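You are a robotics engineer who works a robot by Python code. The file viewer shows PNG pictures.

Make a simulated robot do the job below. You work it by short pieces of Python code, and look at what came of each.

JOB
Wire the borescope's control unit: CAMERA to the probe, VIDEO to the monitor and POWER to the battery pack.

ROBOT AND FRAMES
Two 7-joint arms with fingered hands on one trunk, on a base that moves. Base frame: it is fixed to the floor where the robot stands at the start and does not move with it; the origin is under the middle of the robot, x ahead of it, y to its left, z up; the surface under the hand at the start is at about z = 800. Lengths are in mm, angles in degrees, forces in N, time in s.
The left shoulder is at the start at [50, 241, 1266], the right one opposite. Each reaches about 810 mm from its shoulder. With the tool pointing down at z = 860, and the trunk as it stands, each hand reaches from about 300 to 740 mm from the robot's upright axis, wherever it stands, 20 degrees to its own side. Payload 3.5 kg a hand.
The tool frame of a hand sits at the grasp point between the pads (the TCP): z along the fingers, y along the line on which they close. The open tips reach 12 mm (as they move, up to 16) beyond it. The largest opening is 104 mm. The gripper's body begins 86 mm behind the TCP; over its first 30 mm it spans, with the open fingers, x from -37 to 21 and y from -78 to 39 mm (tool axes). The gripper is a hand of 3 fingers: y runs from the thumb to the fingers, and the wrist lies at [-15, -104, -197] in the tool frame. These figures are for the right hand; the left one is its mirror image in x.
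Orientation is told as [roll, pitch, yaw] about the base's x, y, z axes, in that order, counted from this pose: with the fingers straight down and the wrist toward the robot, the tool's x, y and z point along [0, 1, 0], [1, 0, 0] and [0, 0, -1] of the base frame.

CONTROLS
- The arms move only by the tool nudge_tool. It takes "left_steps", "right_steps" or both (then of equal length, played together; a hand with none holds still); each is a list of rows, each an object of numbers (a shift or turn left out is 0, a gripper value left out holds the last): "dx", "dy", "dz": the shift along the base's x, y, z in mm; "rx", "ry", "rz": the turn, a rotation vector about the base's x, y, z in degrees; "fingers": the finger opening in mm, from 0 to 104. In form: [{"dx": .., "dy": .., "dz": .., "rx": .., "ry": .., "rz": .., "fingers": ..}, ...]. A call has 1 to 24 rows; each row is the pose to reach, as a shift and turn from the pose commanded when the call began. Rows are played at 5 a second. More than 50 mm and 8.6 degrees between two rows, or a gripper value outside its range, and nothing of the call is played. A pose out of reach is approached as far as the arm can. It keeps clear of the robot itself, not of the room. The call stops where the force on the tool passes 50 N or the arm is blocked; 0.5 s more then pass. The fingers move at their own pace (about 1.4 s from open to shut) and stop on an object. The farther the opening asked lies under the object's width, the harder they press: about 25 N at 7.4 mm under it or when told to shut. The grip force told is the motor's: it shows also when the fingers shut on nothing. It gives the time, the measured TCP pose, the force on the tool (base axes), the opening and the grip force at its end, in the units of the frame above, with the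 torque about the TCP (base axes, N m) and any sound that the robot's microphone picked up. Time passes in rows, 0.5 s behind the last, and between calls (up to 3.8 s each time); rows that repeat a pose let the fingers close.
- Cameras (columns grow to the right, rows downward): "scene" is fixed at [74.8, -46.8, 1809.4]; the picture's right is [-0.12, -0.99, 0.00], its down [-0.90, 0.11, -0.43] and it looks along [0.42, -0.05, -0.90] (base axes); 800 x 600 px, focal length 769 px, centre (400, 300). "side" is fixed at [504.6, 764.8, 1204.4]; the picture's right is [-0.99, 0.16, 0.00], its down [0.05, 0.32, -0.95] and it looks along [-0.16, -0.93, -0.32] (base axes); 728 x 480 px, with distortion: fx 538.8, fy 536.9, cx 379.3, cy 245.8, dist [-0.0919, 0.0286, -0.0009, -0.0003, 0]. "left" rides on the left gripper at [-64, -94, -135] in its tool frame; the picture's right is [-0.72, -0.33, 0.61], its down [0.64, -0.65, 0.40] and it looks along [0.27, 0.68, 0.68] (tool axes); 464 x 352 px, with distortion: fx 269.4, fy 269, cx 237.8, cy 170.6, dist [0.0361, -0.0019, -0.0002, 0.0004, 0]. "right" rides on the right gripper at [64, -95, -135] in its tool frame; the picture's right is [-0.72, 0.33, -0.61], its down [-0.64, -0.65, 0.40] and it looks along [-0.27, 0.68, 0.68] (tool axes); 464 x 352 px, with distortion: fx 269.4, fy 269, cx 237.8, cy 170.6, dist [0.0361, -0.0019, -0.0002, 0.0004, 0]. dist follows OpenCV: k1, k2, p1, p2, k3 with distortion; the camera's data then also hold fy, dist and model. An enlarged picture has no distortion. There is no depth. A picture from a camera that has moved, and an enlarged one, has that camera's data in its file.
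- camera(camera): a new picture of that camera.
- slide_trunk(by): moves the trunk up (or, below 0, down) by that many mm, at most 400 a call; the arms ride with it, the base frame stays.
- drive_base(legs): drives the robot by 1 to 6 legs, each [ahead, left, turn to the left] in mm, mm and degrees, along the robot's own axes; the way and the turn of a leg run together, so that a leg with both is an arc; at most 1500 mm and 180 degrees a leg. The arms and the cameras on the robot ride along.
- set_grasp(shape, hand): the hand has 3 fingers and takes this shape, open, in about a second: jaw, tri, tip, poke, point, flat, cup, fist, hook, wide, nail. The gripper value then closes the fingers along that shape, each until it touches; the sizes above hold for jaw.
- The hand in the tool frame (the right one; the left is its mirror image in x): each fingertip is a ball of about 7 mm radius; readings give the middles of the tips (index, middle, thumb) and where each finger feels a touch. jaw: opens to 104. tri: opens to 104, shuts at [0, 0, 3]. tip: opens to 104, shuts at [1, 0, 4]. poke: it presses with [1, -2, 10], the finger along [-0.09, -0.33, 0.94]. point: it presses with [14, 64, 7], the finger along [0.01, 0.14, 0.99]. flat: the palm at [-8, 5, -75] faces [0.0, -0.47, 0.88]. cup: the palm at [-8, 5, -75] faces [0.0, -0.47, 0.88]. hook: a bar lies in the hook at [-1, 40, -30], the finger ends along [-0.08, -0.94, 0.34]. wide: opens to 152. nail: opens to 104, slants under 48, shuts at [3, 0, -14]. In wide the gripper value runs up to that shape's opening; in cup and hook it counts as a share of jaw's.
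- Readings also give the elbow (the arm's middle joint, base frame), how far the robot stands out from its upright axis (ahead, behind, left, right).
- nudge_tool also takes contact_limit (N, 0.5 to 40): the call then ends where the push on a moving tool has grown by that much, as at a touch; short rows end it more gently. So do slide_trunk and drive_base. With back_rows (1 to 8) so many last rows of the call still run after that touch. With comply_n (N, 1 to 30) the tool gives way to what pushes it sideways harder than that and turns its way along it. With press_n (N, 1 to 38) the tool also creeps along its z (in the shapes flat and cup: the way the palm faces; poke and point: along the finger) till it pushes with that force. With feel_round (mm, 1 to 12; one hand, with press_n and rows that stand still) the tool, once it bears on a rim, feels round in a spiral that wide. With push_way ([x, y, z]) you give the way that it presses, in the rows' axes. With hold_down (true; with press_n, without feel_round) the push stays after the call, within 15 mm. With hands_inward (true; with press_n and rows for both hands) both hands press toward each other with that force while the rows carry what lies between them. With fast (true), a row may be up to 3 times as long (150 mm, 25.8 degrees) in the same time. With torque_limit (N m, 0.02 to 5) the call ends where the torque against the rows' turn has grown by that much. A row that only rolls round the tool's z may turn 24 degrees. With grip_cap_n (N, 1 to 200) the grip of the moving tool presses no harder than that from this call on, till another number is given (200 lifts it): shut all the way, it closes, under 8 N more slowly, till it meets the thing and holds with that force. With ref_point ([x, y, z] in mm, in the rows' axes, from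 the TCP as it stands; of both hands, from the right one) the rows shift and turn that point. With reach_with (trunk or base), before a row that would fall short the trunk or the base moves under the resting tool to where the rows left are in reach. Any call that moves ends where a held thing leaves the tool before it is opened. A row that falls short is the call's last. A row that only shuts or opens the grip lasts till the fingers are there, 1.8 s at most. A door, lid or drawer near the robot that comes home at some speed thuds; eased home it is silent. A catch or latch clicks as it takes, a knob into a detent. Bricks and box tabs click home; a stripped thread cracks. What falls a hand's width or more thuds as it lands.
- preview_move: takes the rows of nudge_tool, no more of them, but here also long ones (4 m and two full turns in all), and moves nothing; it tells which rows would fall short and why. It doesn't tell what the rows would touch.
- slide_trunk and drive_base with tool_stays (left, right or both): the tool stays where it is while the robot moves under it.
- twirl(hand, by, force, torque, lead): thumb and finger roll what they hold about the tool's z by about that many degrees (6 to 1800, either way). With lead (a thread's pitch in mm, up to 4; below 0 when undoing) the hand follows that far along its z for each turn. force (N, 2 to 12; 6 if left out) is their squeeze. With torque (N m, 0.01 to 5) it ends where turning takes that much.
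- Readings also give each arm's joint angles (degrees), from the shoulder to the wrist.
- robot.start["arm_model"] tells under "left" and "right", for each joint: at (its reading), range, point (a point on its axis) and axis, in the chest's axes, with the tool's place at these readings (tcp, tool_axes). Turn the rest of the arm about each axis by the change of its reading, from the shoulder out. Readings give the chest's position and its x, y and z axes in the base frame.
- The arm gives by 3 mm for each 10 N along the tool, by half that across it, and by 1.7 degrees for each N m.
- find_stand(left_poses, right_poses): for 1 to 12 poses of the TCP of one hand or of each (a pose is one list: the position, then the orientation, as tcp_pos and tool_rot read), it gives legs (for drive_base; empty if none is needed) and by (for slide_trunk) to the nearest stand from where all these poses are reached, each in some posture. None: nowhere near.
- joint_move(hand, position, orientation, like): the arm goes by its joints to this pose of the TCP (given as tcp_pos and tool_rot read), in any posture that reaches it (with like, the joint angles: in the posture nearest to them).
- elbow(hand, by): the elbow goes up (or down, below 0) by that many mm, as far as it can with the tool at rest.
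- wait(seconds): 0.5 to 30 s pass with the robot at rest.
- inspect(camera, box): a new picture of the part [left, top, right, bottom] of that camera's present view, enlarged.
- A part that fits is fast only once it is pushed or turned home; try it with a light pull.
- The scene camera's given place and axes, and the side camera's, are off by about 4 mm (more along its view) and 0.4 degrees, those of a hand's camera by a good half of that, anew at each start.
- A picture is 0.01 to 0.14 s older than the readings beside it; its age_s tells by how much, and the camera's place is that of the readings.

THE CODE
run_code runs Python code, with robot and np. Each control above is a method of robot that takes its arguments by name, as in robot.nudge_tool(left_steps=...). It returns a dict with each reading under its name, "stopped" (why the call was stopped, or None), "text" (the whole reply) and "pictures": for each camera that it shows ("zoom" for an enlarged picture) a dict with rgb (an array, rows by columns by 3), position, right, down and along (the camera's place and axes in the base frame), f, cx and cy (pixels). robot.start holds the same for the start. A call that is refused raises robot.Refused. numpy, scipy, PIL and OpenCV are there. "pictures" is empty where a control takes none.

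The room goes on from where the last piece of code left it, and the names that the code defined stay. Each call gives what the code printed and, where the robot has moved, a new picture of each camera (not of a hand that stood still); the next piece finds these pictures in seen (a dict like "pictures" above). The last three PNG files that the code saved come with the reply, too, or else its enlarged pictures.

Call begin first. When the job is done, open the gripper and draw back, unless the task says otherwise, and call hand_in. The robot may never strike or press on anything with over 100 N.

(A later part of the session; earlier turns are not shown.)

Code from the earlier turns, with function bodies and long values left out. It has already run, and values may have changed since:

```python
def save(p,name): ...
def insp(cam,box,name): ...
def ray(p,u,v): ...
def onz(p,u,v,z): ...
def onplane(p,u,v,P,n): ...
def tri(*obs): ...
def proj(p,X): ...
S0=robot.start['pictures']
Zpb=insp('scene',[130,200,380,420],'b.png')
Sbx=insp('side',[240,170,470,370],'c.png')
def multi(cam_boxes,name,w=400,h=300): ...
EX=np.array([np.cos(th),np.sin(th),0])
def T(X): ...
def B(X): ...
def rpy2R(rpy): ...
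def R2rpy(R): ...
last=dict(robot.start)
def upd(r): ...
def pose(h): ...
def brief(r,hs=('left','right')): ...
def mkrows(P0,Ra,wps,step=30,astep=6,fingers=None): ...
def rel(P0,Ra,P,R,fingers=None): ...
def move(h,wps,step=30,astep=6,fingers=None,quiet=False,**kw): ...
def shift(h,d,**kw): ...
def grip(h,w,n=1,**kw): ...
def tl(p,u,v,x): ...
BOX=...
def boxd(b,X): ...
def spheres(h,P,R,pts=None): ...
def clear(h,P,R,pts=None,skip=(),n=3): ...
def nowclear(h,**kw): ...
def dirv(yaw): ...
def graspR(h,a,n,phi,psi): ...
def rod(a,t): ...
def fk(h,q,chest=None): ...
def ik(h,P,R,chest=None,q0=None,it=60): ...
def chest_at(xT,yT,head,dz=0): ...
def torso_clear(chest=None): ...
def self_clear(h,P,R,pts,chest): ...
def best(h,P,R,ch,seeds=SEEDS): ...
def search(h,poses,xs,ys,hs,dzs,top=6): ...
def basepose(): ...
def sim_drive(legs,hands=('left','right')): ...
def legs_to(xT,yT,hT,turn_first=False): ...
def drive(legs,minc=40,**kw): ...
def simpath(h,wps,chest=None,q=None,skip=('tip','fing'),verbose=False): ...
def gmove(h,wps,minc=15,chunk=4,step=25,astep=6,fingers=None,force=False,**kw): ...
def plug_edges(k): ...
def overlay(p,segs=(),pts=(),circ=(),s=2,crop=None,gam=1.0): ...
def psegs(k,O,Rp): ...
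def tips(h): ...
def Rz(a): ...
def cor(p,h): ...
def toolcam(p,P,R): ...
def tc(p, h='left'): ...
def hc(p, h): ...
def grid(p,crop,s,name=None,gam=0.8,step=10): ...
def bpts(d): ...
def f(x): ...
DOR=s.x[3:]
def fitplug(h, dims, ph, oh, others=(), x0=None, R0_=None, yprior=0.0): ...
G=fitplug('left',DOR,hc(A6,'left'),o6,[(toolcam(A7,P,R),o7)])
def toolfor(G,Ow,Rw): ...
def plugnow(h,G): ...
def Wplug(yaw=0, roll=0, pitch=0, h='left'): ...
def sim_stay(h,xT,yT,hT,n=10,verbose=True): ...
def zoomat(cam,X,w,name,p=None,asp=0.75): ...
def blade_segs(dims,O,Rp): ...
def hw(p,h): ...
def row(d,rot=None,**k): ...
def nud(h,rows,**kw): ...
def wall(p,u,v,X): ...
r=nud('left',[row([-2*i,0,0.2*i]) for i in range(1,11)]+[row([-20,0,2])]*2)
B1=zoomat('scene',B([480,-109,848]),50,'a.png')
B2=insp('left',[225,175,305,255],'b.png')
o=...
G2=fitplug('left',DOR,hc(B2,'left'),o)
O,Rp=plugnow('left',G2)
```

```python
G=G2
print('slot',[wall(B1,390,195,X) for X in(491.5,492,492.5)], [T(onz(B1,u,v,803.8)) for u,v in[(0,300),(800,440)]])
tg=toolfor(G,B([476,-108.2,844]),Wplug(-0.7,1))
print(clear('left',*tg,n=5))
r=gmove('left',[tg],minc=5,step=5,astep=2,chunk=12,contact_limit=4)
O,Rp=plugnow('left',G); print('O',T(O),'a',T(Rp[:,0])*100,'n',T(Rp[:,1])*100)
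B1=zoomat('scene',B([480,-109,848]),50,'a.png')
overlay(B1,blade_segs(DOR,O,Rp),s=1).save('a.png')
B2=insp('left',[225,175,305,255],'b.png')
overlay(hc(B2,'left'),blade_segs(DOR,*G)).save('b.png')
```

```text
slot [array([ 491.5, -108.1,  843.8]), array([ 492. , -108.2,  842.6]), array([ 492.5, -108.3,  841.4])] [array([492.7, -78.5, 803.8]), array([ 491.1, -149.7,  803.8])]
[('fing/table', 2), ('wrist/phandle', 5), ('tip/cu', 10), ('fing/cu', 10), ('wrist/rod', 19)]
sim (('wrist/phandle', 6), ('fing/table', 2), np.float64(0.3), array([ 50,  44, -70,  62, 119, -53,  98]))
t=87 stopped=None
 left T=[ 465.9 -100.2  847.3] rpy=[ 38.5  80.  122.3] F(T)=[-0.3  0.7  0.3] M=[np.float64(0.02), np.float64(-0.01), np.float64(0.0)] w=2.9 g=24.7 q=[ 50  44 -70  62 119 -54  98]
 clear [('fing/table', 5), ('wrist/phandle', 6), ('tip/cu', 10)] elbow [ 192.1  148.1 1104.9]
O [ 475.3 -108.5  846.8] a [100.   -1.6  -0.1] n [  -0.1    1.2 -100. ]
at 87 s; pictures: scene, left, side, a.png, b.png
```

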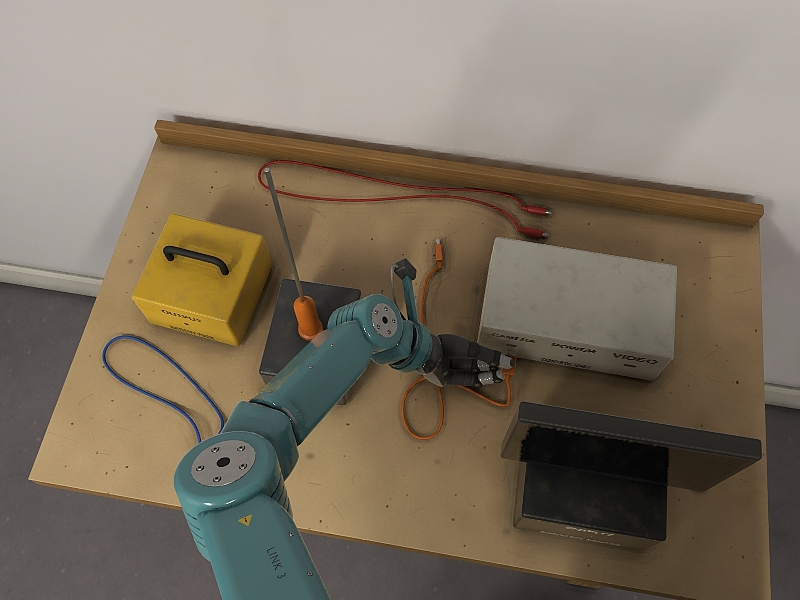

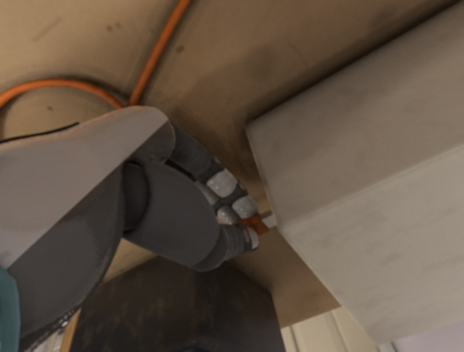

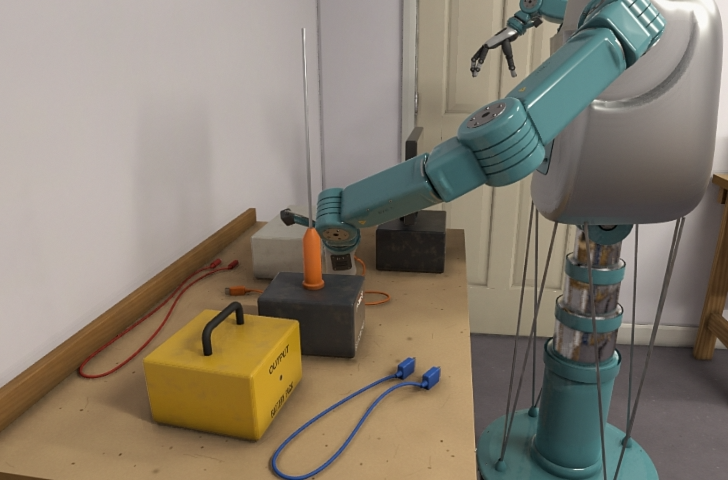

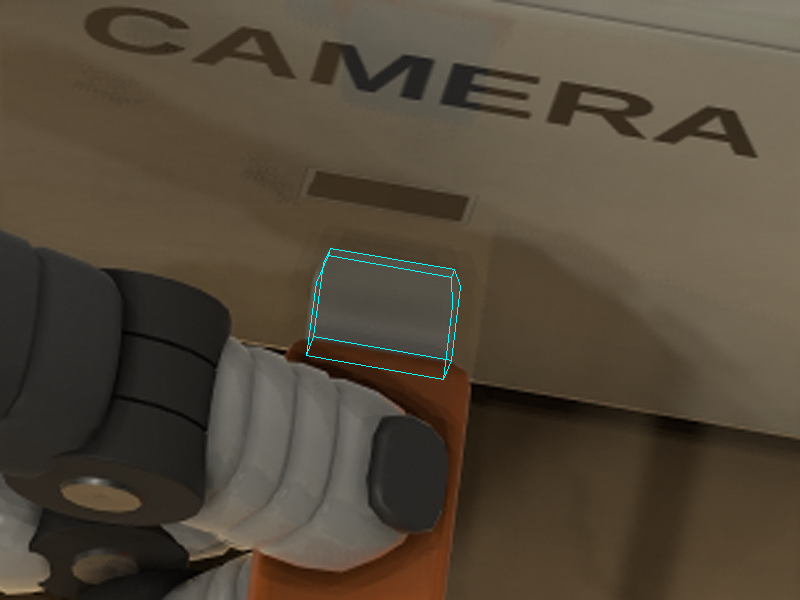

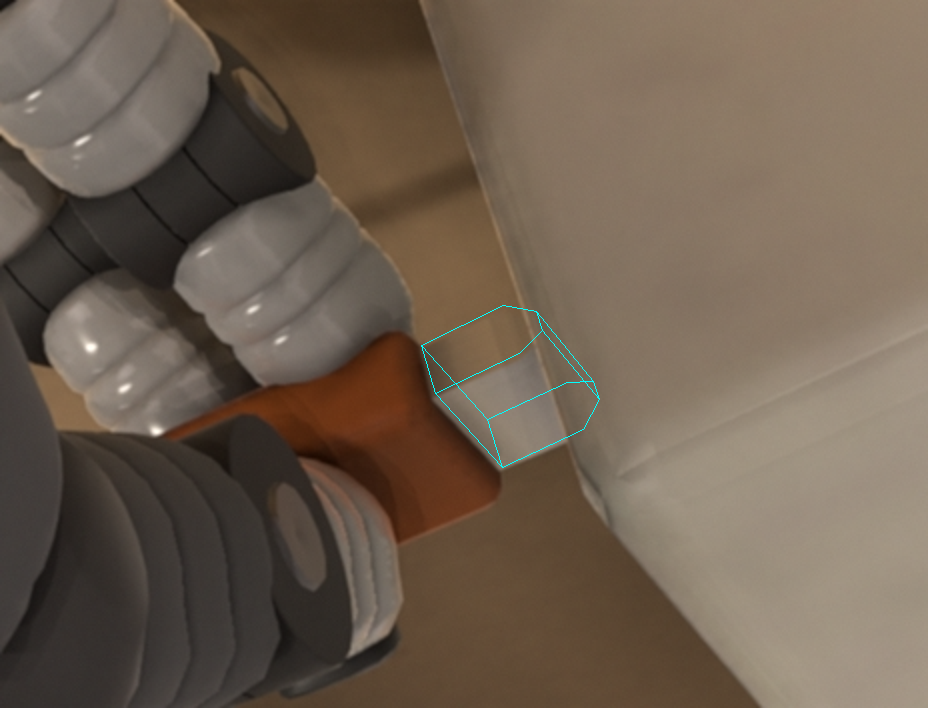

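```python
P,R,pts,ax=fk('left',last['left_joint angles']); print(T(pts[5]),T(ax[5])*100,T(ax[4])*100)
C1=insp('scene',[270,260,430,380],'a.png'); C2=insp('side',[270,170,390,290],'b.png')
print(tri((Zpb,530,268),(Sbx,260,139)),tri((Zpb,551,352),(Sbx,265,270)))
print(T(tri((Zpb,530,268),(Sbx,260,139))[0]))
```

```text
[432.4  77.1 979. ] [  7.1 -69.8  71.3] [-83.5  34.9  42.6]
(array([479.8,  19.6, 979.4]), array([0.5, 0.5])) (array([478.6,  19.5, 892.6]), array([2.2, 2.2]))
[454.2 155.9 979.4]
at 87 s; pictures: a.png, b.png
```

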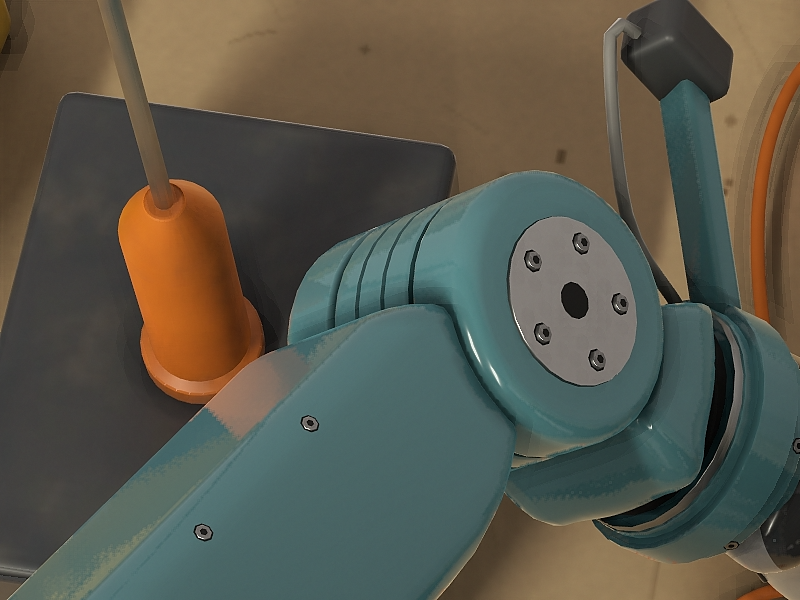

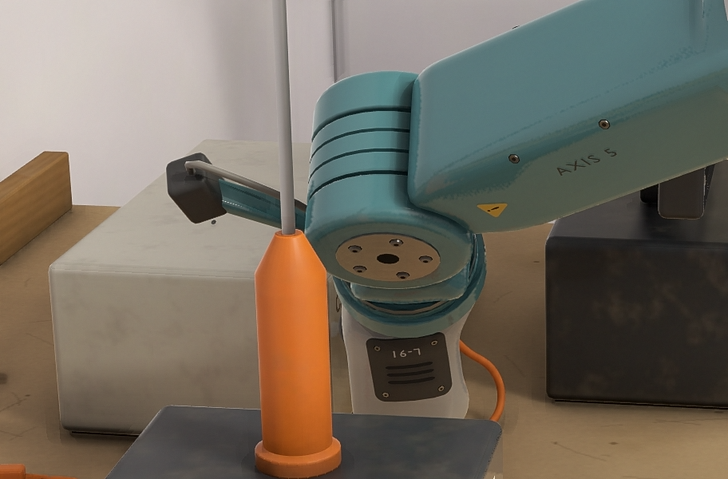

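```python
r=nud('left',[row([2,0,-1]),row([4,0,-1.2])]+[row([4+0.6*i,0,-1.2]) for i in range(1,16)],contact_limit=4)
r=upd(robot.wait(seconds=1)); print(T(r['left_mean force']))
B1=zoomat('scene',B([486,-109,846]),40,'a.png')
grid(B1,[250,80,550,380],3,'a.png',gam=0.6); print(B1['f'])
```

```text
t=90 stopped=stopped in row 15 (left hand): the force on the tool changed by as much as was asked; the commanded pose now lies on the row's line, as far along as the tool got
 left T=[ 476.4 -100.4  844.2] rpy=[ 38.8  80.  122.5] F(T)=[-1.7 -0.2 -2.9] M=[np.float64(0.04), np.float64(0.08), np.float64(-0.02)] w=2.8 g=25.2 q=[ 51  41 -69  58 119 -55  96]
   left_touch [[-7.0, 3.8, 2.1], [11.3, 7.2, 5.3], [5.6, -3.6, 2.1]]
[-2.4  0.5 -2.9]
12310.5
at 91 s; pictures: scene, left, side, a.png
```

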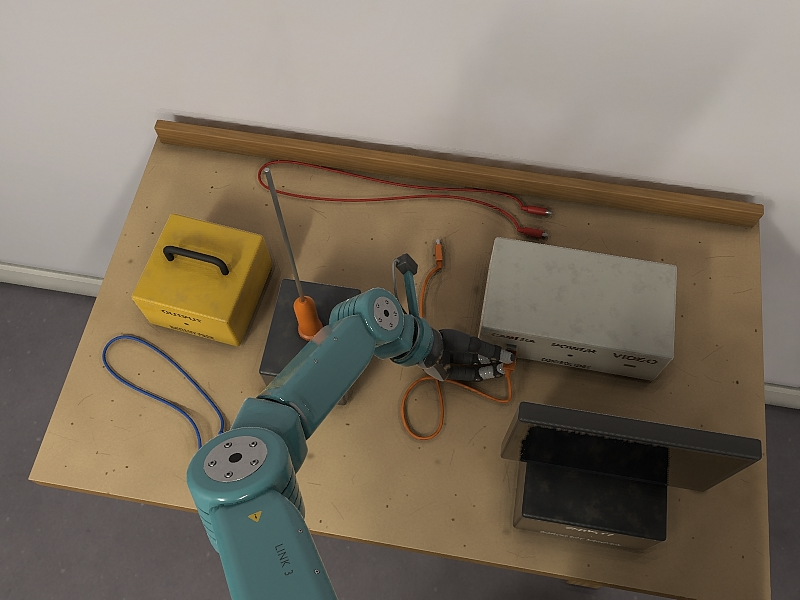

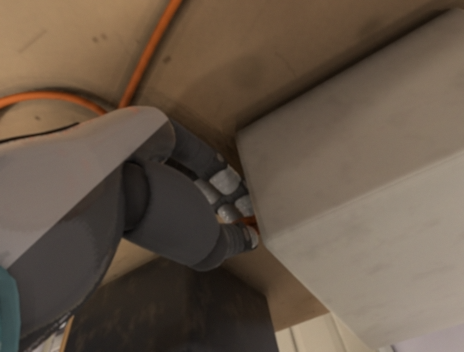

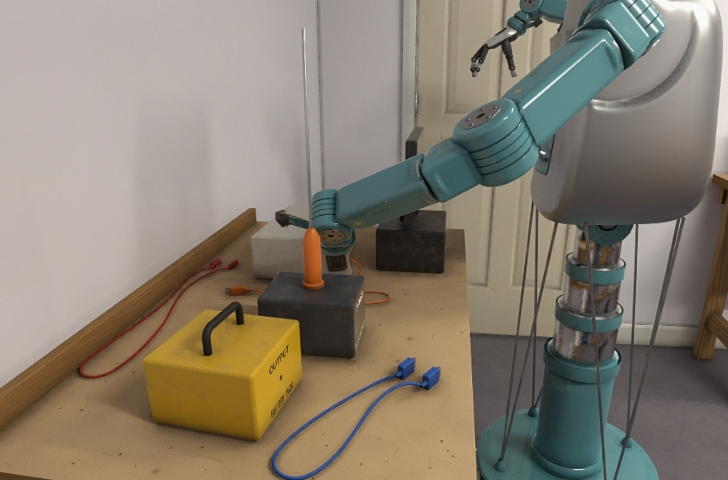

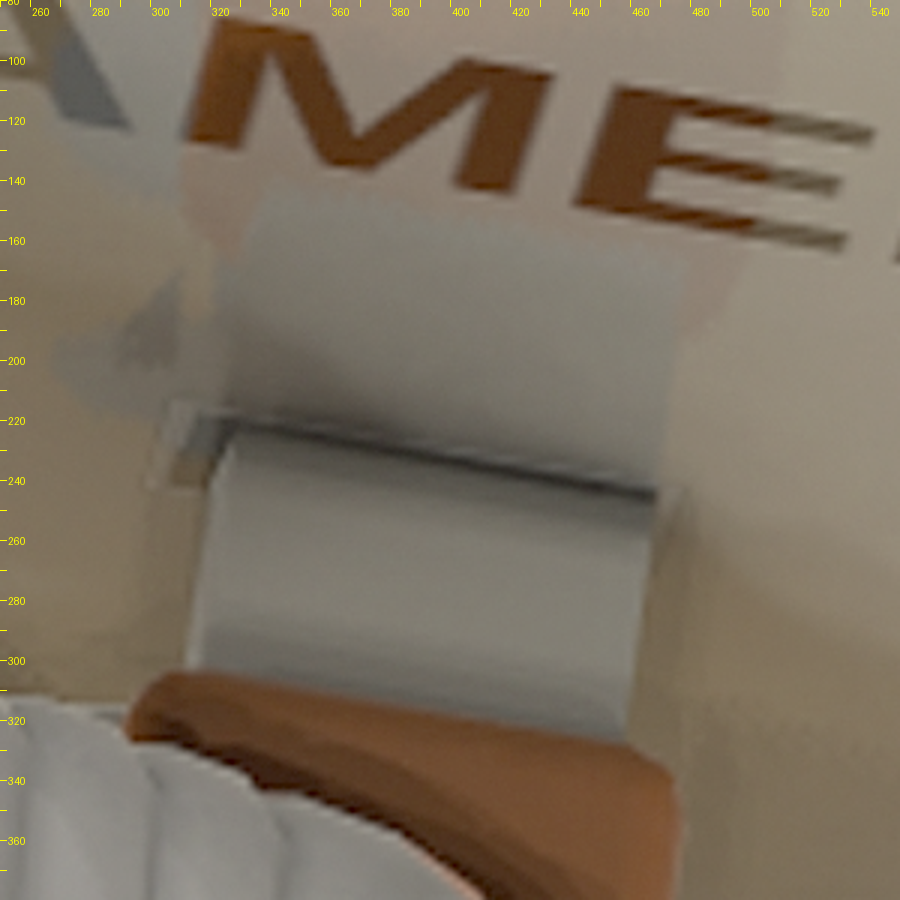

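```python
def snap(X=(486,-109,846),name='a.png',crop=(250,80,550,380)):
    p=zoomat('scene',B(X),40,name); grid(p,list(crop),3,name,gam=0.6); return p
r=nud('left',[row([0.5,0.4,-1.2])]*2+[row([0.5+0.5*i,0.4,-1.2]) for i in range(1,8)],contact_limit=3)
r=upd(robot.wait(seconds=1)); print(T(r['left_mean force']))
B1=snap()
```

```text
t=93 stopped=stopped in row 7 (left hand): the force on the tool changed by as much as was asked; the commanded pose now lies on the row's line, as far along as the tool got
 left T=[ 476.9 -100.2  843.8] rpy=[ 38.9  80.1 122.6] F(T)=[-2.7  1.2 -1.4] M=[np.float64(0.01), np.float64(0.03), np.float64(0.0)] w=3.1 g=25.0 q=[ 51  41 -69  57 119 -55  96]
   left_touch [[-5.5, 3.4, 2.1], [10.3, 7.7, 5.2], [4.6, -2.1, 2.3]]
[-2.2  0.2 -1. ]
at 94 s; pictures: scene, side, a.png
```

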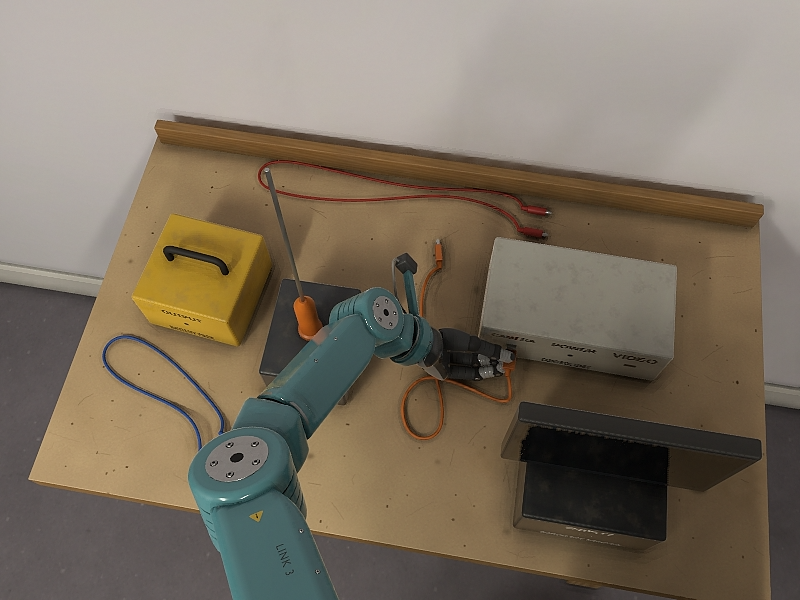

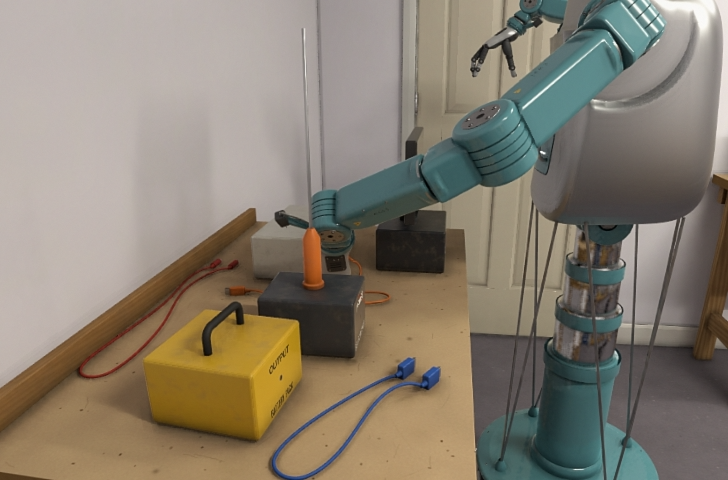

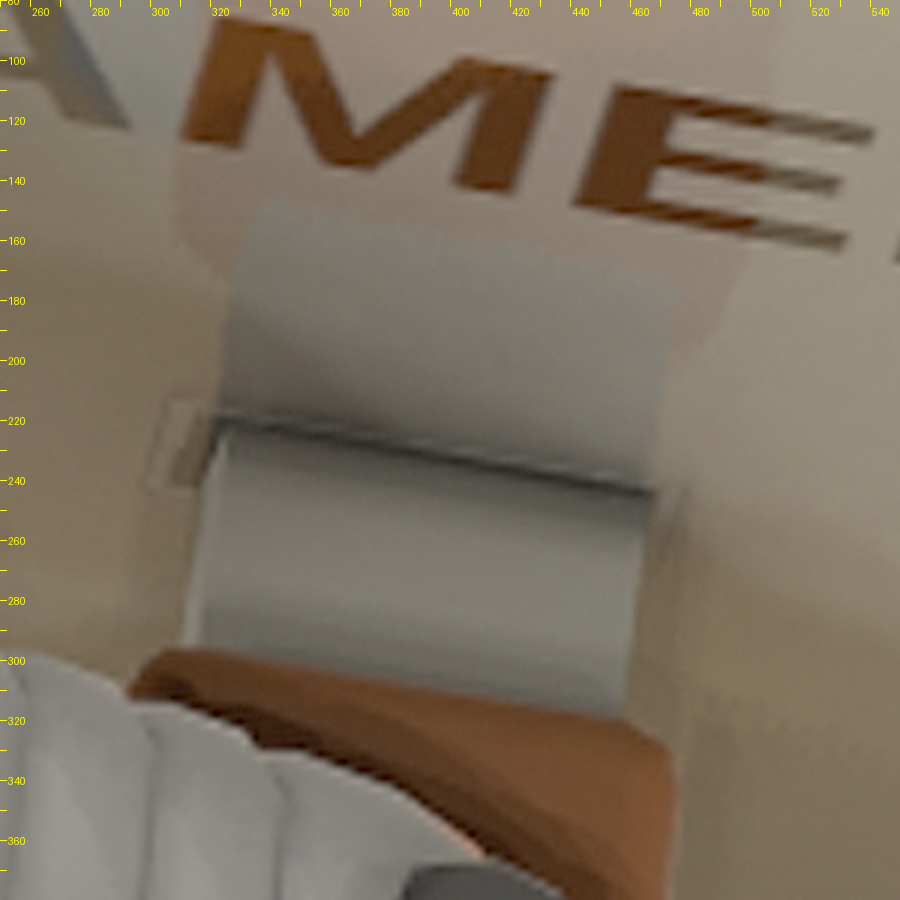

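```python
def tipref(h):
    P,R=pose(h); O,Rp=plugnow(h,G); return [float(v) for v in (O+Rp[:,0]*7-P)]
PW=[float(v) for v in EX]
rows=[row([0,0,-0.4],[a,0,0]) for a in (0,0,0,1,2,3,4,5,6,7,8,8,8,8)]
r=nud('left',rows,press_n=5,push_way=PW,ref_point=tipref('left'))
B1=snap(name='a.png')
rows=[row([0,0,0],[-a,0,0]) for a in (0,0,1,2,3,4,5,6,7,8,9,10,11,11,11,11)]
r=nud('left',rows,press_n=5,push_way=PW,ref_point=tipref('left'))
B1=snap(name='b.png')
```

```text
t=97 stopped=None
 left T=[476.9 -99.1 843.4] rpy=[ 16.1  73.5 100.4] F(T)=[-5.1  0.4  1.2] M=[np.float64(-0.06), np.float64(0.04), np.float64(-0.04)] w=3.6 g=24.5 q=[ 55  43 -74  64 110 -52 108]
   left_mean force [-4.6  0.6  1.9]
   left_touch [[-3.5, 4.3, 2.0], [11.3, 7.7, 4.4], [6.3, -2.5, 1.9]]
t=100 stopped=None
 left T=[ 476.8 -100.4  844.1] rpy=[ 50.7  81.6 134. ] F(T)=[-5.5  1.5  1.3] M=[np.float64(0.07), np.float64(-0.02), np.float64(-0.06)] w=2.8 g=24.6 q=[ 49  39 -66  53 121 -58  92]
   left_mean force [-6.2  1.1  1.5]
   left_touch [[-3.9, 3.6, 2.7], [8.1, 6.5, 5.5], [5.3, -3.2, 1.3]]
at 101 s; pictures: scene, left, side, a.png, b.png
```

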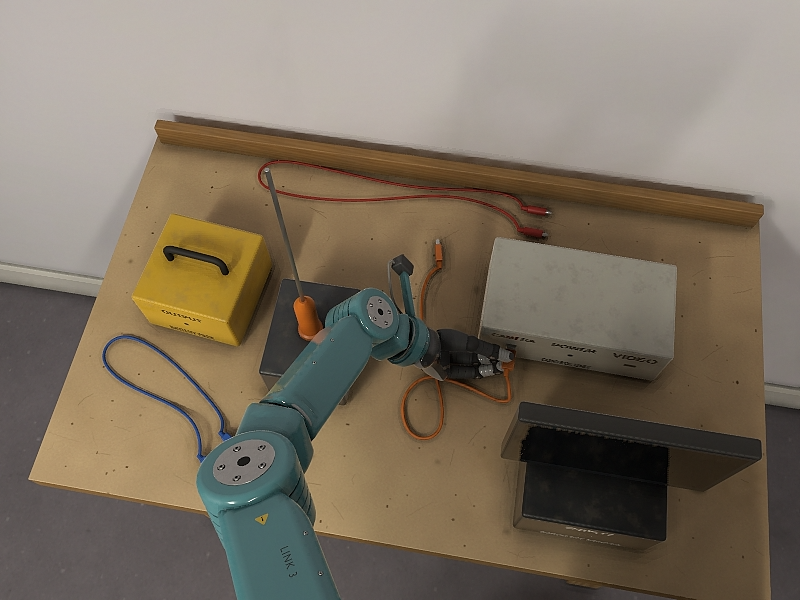

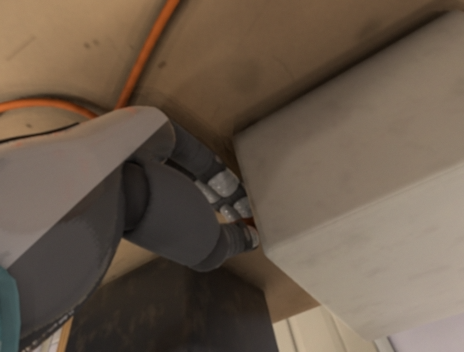

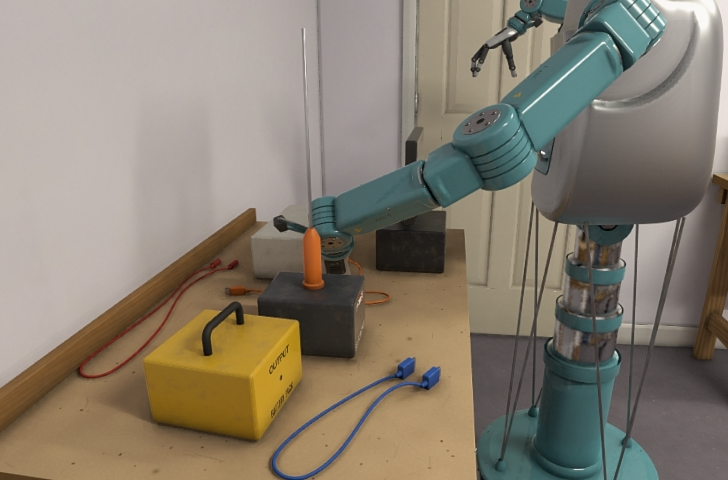

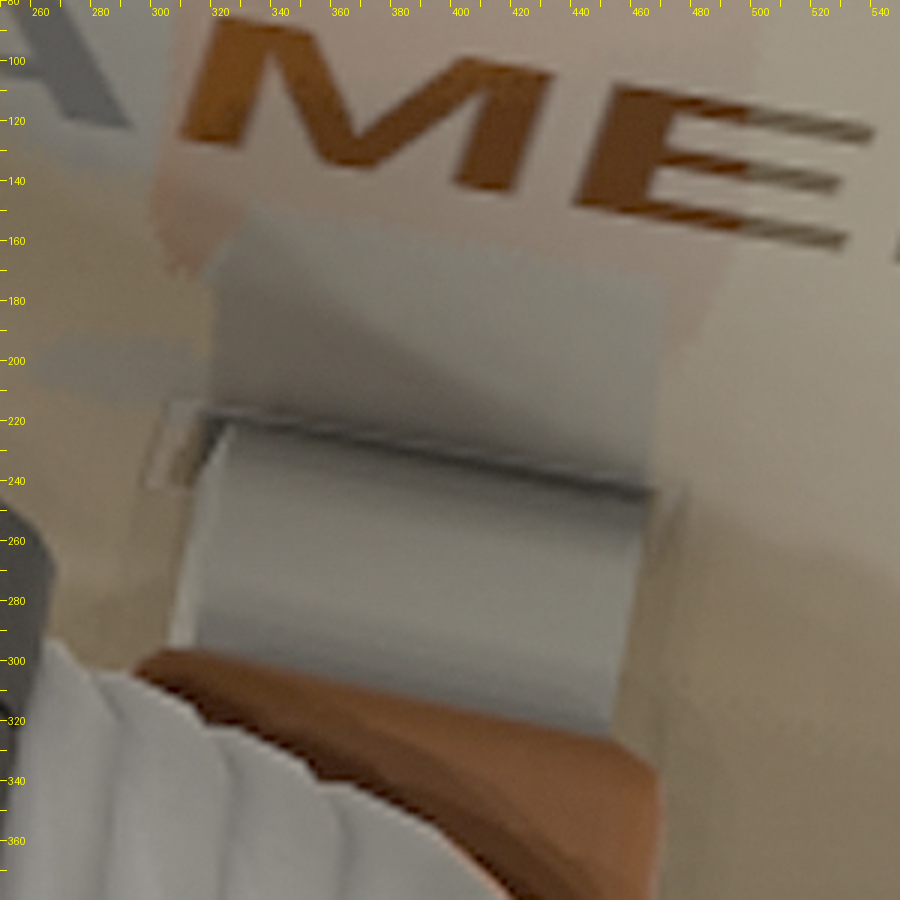

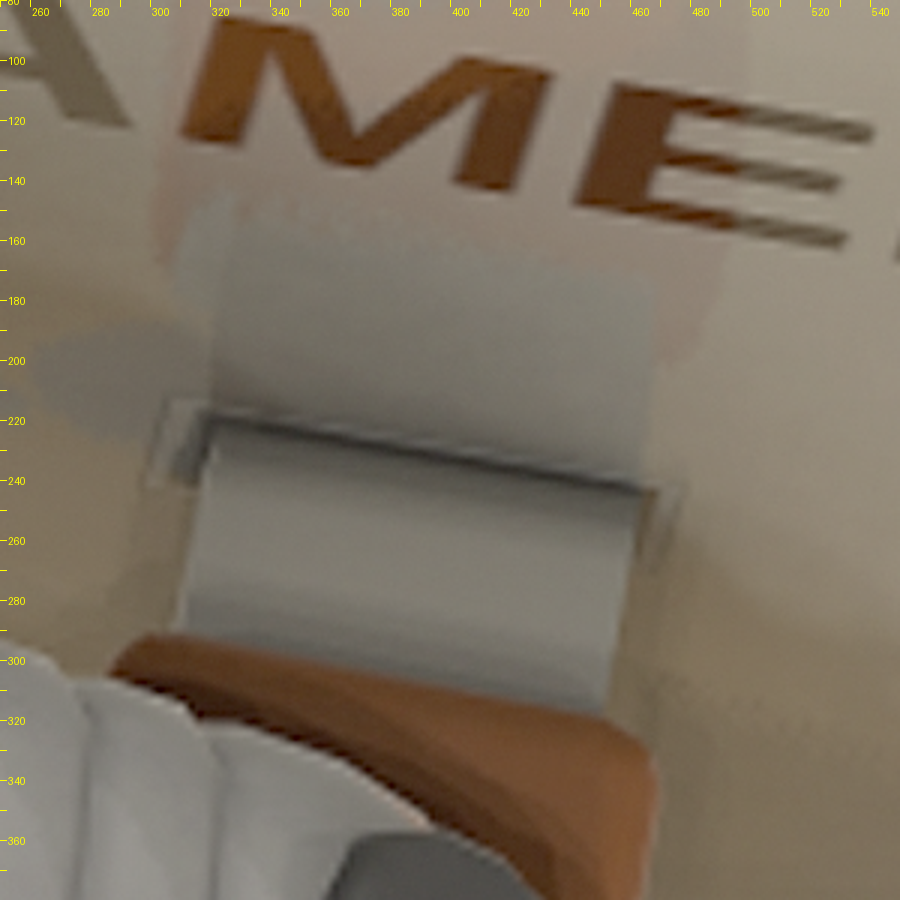

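```python
r=nud('left',[row([-1.5*i,0,0]) for i in range(1,6)]+[row([-14,0,3],[3,0,0]),row([-20,0,12],[6,0,0]),row([-22,0,22],[9,0,0])])
BOX['cu']=(490,633,-312,-62,799,889); BOX['phandle']=(440,468,142,170,889,972)
Rh=rpy2R([0,0,70]); Ph=B([565,-135,901])
tgL=toolfor(G,B([489,-108,844]),Wplug(-1,1))
for st in [(0,-200,10),(0,-200,0),(0,-150,10),(0,-250,10),(-20,-200,15),(0,-150,0),(0,-100,0)]:
    ch=chest_at(st[0],st[1],st[2]-16.6,0); print(st,torso_clear(ch),best('left',*tgL,ch),best('right',Ph,Rh,ch),best('right',Ph,rpy2R([0,0,40]),ch))
```

```text
t=102 stopped=None
 left T=[ 457.8 -100.7  863.8] rpy=[ 19.5  75.3 104. ] F(T)=[-0.3 -0.4 -0.5] M=[np.float64(0.0), np.float64(0.01), np.float64(0.04)] w=2.1 g=24.8 q=[ 53  49 -73  74 109 -50 112]
   left_touch [[-1.4, 3.4, 3.0], [13.3, 4.3, 5.4], [6.2, -5.6, 1.9]]
(0, -200, 10) (99.52616576273718, 'mon') (17, array([ 35,   9, -26,  62,  64, -79, 106]), ('fore/phandle', 17), 58) (45, array([ 72,  14, -79,  53,  97, -53, -50]), ('elbow/screen', 45), 131) (69, array([ 76,  21, -93,  72,  69, -39,  11]), ('fore/screen', 69), 152)
(0, -200, 0) (107.4279724073767, 'mon') (17, array([ 25,  20, -21,  76,  69, -76, 112]), ('fore/phandle', 17), 95) (-999, None, None, None) (43, array([ 76,   3, -91,  54,  79, -40,  -6]), ('fore/screen', 43), 102)
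(0, -150, 10) (99.52616576273718, 'mon') (17, array([ 34,   3, -27,  63,  60, -76, 109]), ('fore/phandle', 17), 34) (40, array([ 71,  23, -78,  60,  98, -54, -51]), ('elbow/screen', 40), 156) (65, array([ 76,  29, -92,  79,  70, -39,   8]), ('fore/screen', 65), 175)
(0, -250, 10) (99.52616576273718, 'mon') (17, array([ 34,  -6,  13,  60,  32, -98,  88]), ('fore/phandle', 17), 10) (43, array([ 73,   3, -78,  40,  97, -54, -52]), ('elbow/screen', 43), 101) (69, array([ 77,  11, -93,  63,  70, -40,  11]), ('fore/screen', 69), 126)
(-20, -200, 15) (114.28772662179063, 'mon') (17, array([ 43, -13,   8,  43,  30, -87,  88]), ('fore/phandle', 17), 15) (45, array([ 71,  20, -77,  54,  98, -53, -50]), ('elbow/screen', 45), 149) (69, array([ 76,  27, -91,  74,  70, -39,  11]), ('fore/screen', 69), 169)
(0, -150, 0) (107.4279724073767, 'mon') (14, array([ 25,  14, -23,  77,  63, -75, 116]), ('fore/phandle', 14), 69) (20, array([ 73,   1, -76,  35, 100, -60, -65]), ('elbow/screen', 20), 94) (42, array([ 76,  12, -91,  63,  79, -40,  -7]), ('fore/screen', 42), 128)
(0, -100, 0) (107.4279724073767, 'mon') (12, array([ 26,   8, -25,  75,  57, -73, 119]), ('fore/phandle', 12), 41) (14, array([ 72,  10, -75,  44, 100, -61, -65]), ('elbow/screen', 14), 120) (37, array([ 75,  20, -89,  68,  81, -41, -10]), ('fore/screen', 37), 151)
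at 103 s; pictures: scene, left, side
```

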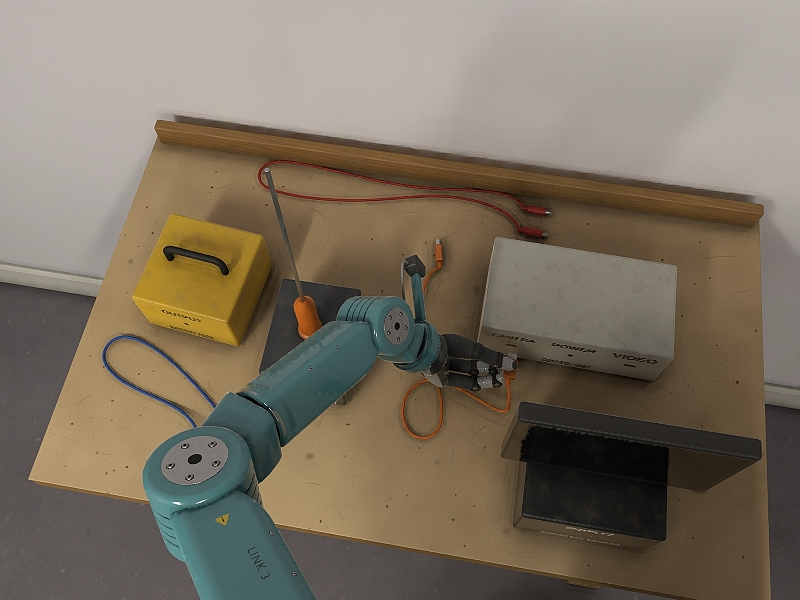

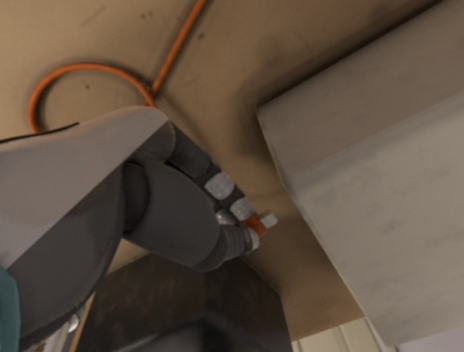

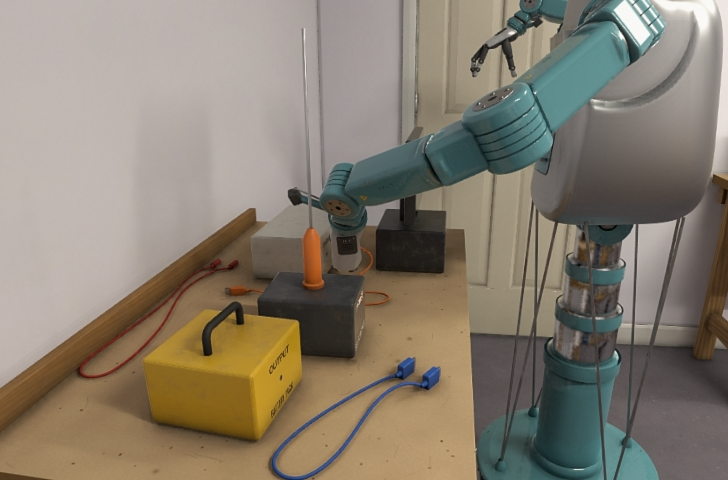

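```python
ch,q=sim_stay('left',-10,-220,8,n=4)
L=legs_to(-10,-220,8,turn_first=True); print(L,sim_drive(L,hands=('right',)))
r=upd(robot.drive_base(legs=L,tool_stays='left')); brief(r); p,hd=basepose(); print(T(p),hd+16.6,nowclear('left'))
Rh=rpy2R([0,0,40])
r=gmove('right',[(B([480,-560,1180]),rpy2R([0,0,15])),(B([560,-300,1080]),rpy2R([0,0,30])),(B([570,-150,960]),Rh)],minc=25,chunk=3,fingers=0)
```

```text
[ 54  45 -75  75 106 -50 115] 0 [('wrist/phandle', 34)] [ 191.6  178.4 1122. ] (155.11771743745953, 'mon')
[ 55  41 -76  76 104 -50 117] 0 [('wrist/phandle', 34)] [ 193.4  185.9 1117.5] (142.27286846802284, 'mon')
[ 57  38 -78  77 101 -50 120] 0 [('wrist/phandle', 34)] [ 195.3  192.5 1113.4] (125.97658397911536, 'mon')
[ 57  34 -80  77  99 -50 121] 0 [('wrist/phandle', 34)] [ 197.   198.3 1109.5] (110.26773690534776, 'mon')
[[0.0, 0.0, 13.399999999999999], [63.33744658891171, 29.02343253638801, 0.0]] {'right': ('upper/screen', 270), 'torso': ('mon', 109)}
t=107 stopped=None
 left T=[ 456.7 -100.8  865. ] rpy=[ 20.   75.1 104.3] F(T)=[-0.  -0.3  0.5] M=[np.float64(0.01), np.float64(0.02), np.float64(0.0)] w=2.1 g=24.9 q=[ 57  34 -79  77  99 -51 122]
 right T=[ 316.4 -761.2 1179.3] rpy=[ 0.1 -0.2  1.5] F(T)=[-0.1 -0.3  0.4] M=[np.float64(-0.01), np.float64(-0.02), np.float64(0.0)] w=103.7 g=0.0 q=[ 81 126 -64 104 120 -69 -30]
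[ -11.8 -224.2    0. ] 7.700000000000001 [('tip/cu', 21), ('fing/cu', 21), ('fing/table', 25)]
sim (('fore/screen', 60), ('tip/cu', 61), np.float64(0.0), array([ 69,  14, -66,  69,  61, -58,  -1]))
t=119 stopped=None
 right T=[ 570.4 -147.   960.6] rpy=[-0.1  0.1 40.1] F(T)=[-0.4 -0.  -1.1] M=[np.float64(-0.04), np.float64(0.01), np.float64(-0.02)] w=0.1 g=25.0 q=[ 69  14 -66  69  61 -59   0]
 clear [('fore/screen', 59), ('tip/cu', 61), ('elbow/screen', 62)] elbow [ 352.5 -458.2 1145.6]
at 119 s; pictures: scene, right, side
```

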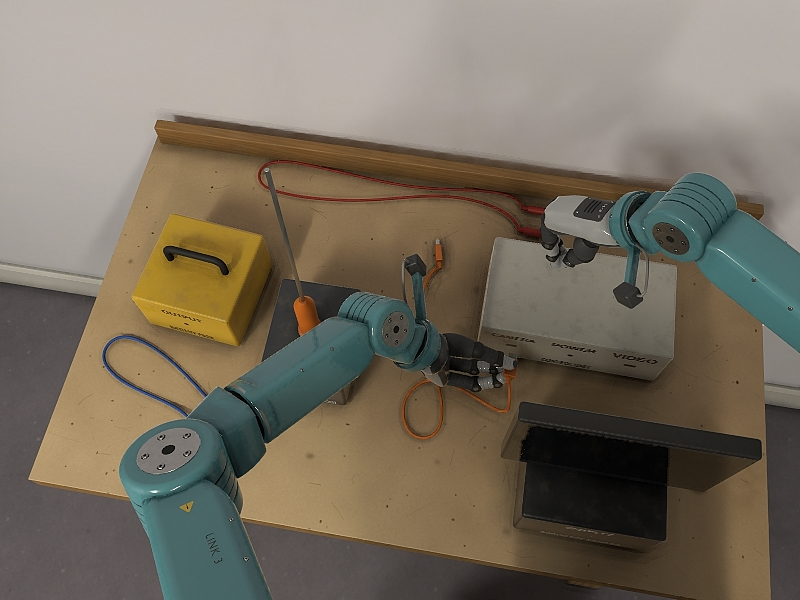

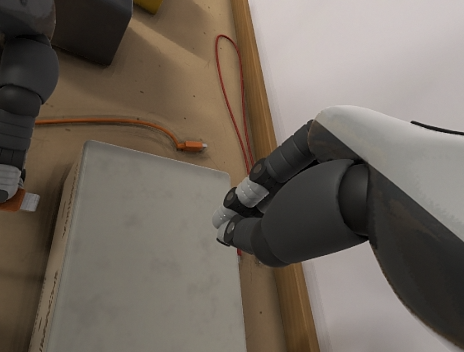

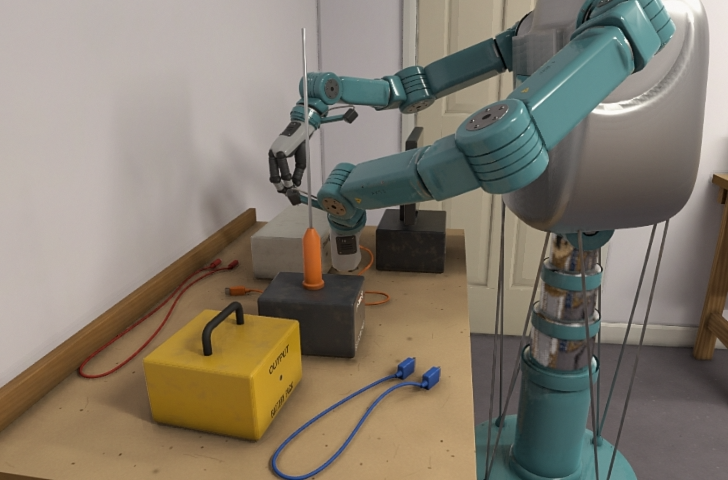

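```python
r=gmove('right',[(B([555,-140,912]),Rh)],minc=15)
r=nud('right',[row([0,0,-1.2*i]) for i in range(1,16)],contact_limit=3)
t0=np.array(last['right_fingertips'])
r=nud('right',[row([0,0,0])]*14,press_n=22,hold_down=True)
print(t0,np.array(last['right_fingertips']))
D1=zoomat('right',plugnow('left',G)[0],80,'a.png',p=r['pictures']['right'] if 'right' in r['pictures'] else None)
```

```text
sim (('fore/screen', 31), ('tip/cu', 13), np.float64(0.4), array([ 64,  13, -68,  68,  57, -54,   1]))
t=120 stopped=None
 right T=[ 556.6 -141.4  911.8] rpy=[-0.1  0.1 39.9] F(T)=[ 0.   0.3 -0.2] M=[np.float64(-0.01), np.float64(-0.02), np.float64(0.0)] w=0.1 g=24.8 q=[ 64  13 -68  69  57 -54   0]
 clear [('tip/cu', 13), ('fing/cu', 22), ('fore/screen', 31)] elbow [ 336.2 -459.8 1122.4]
t=122 stopped=stopped in row 12 (right hand): the force on the tool changed by as much as was asked; the commanded pose now lies on the row's line, as far along as the tool got
 right T=[ 556.5 -141.5  902.2] rpy=[-0.2  0.1 39.9] F(T)=[-0.2  0.1  1.8] M=[np.float64(0.01), np.float64(0.02), np.float64(-0.01)] w=0.1 g=25.4 q=[ 63  13 -68  67  56 -53  -1]
t=126 stopped=None
 right T=[ 556.8 -141.1  902. ] rpy=[-0.1 -0.1 40. ] F(T)=[-5.1 -6.2 22.5] M=[np.float64(-0.11), np.float64(0.26), np.float64(0.01)] w=0.1 g=25.5 q=[ 63  12 -68  66  57 -52  -1]
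   right_mean force [-3.6 -5.3 20.2]
   right_touch [None, None, [0.7, -3.9, 6.4]]
[[ 7.1  0.9  3.3]
 [-8.6  1.3  3.1]
 [-1.3 -4.2  1.7]] [[ 7.1  0.9  3.3]
 [-8.6  1.3  3.1]
 [-1.3 -4.2  1.7]]
Traceback (most recent call last):
  File "code54", line 7, in <module>
    D1=zoomat('right',plugnow('left',G)[0],80,'a.png',p=r['pictures']['right'] if 'right' in r['pictures'] else None)
  File "code38", line 5, in zoomat
    return insp(cam,[int(round(u-w/2)),int(round(v-w*asp/2)),int(round(u+w/2)),int(round(v+w*asp/2))],name)
  File "code1", line 7, in insp
    r=robot.inspect(camera=cam,box=box); p=r['pictures']['zoom']; save(p,name); return p
Refused: -16 is not a number from 0 to 464
at 126 s; pictures: scene, right, side
```

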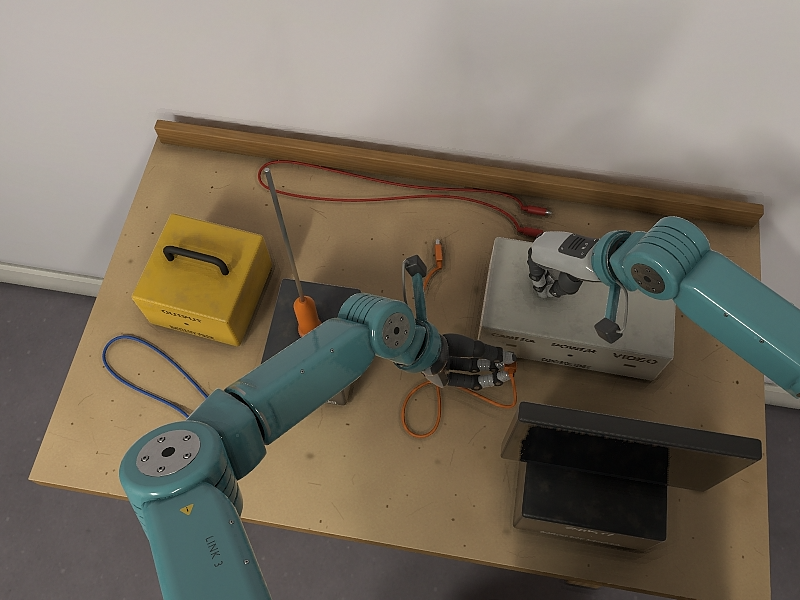

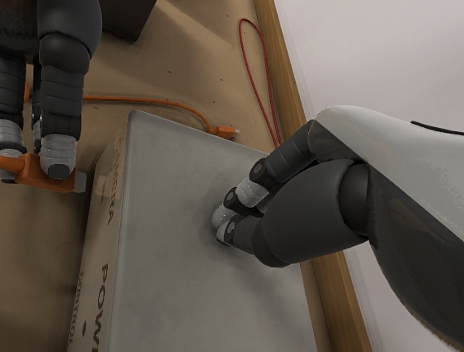

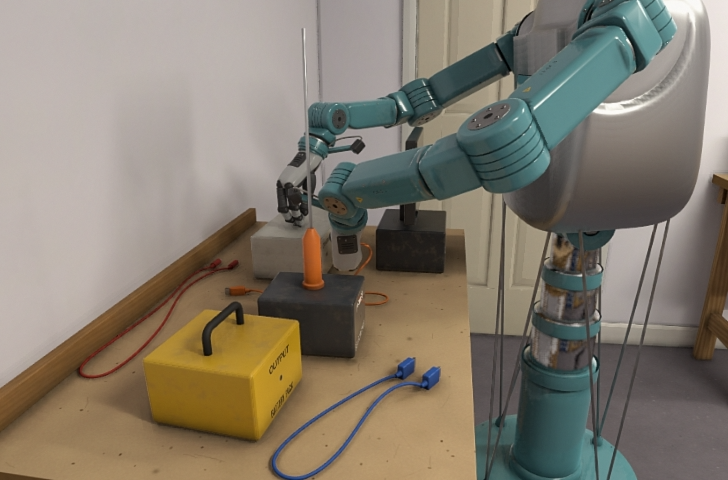

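```python
def zoomat(cam,X,w,name,p=None,asp=0.75):
    if p is None: p=S0[cam] if cam in('scene','side') else robot.camera(camera=cam)['pictures'][cam]
    H,W=np.shape(p['rgb'])[:2]; u,v=proj(p,X); u=np.clip(u,w/2+1,W-w/2-1); v=np.clip(v,w*asp/2+1,H-w*asp/2-1)
    return insp(cam,[int(round(u-w/2)),int(round(v-w*asp/2)),int(round(u+w/2)),int(round(v+w*asp/2))],name)
r=gmove('left',[toolfor(G,B([477,-108.2,844]),Wplug(-0.7,0))],minc=5,step=6,astep=2,chunk=12,contact_limit=4)
O,Rp=plugnow('left',G); print('O',T(O),'a',T(Rp[:,0])*100,'n',T(Rp[:,1])*100)
B1=zoomat('scene',B([480,-109,848]),50,'a.png')
overlay(B1,blade_segs(DOR,O,Rp),s=1).save('a.png')
B2=insp('left',[225,175,305,255],'b.png')
overlay(hc(B2,'left'),blade_segs(DOR,*G)).save('b.png')
D1=zoomat('right',O+5*EX,80,'c.png'); overlay(D1,gam=0.7).save('c.png')
```

```text
sim (('wrist/phandle', 5), ('fing/table', 1), np.float64(0.0), array([ 52,  29, -74,  64, 109, -53, 105]))
t=128 stopped=None
 left T=[468.9 -99.9 843.2] rpy=[ 43.3  80.4 127.4] F(T)=[0.2 0.1 0.6] M=[np.float64(0.01), np.float64(-0.01), np.float64(-0.02)] w=1.2 g=24.9 q=[ 52  29 -73  63 109 -53 105]
 clear [('fing/table', -1), ('wrist/phandle', 3), ('tip/cu', 9)] elbow [ 195.   173.3 1082.7]
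O [ 478.3 -108.2  842.8] a [100.   -1.   -0.4] n [  -0.4   -0.3 -100. ]
at 128 s; pictures: scene, left, side, a.png, b.png, c.png
```

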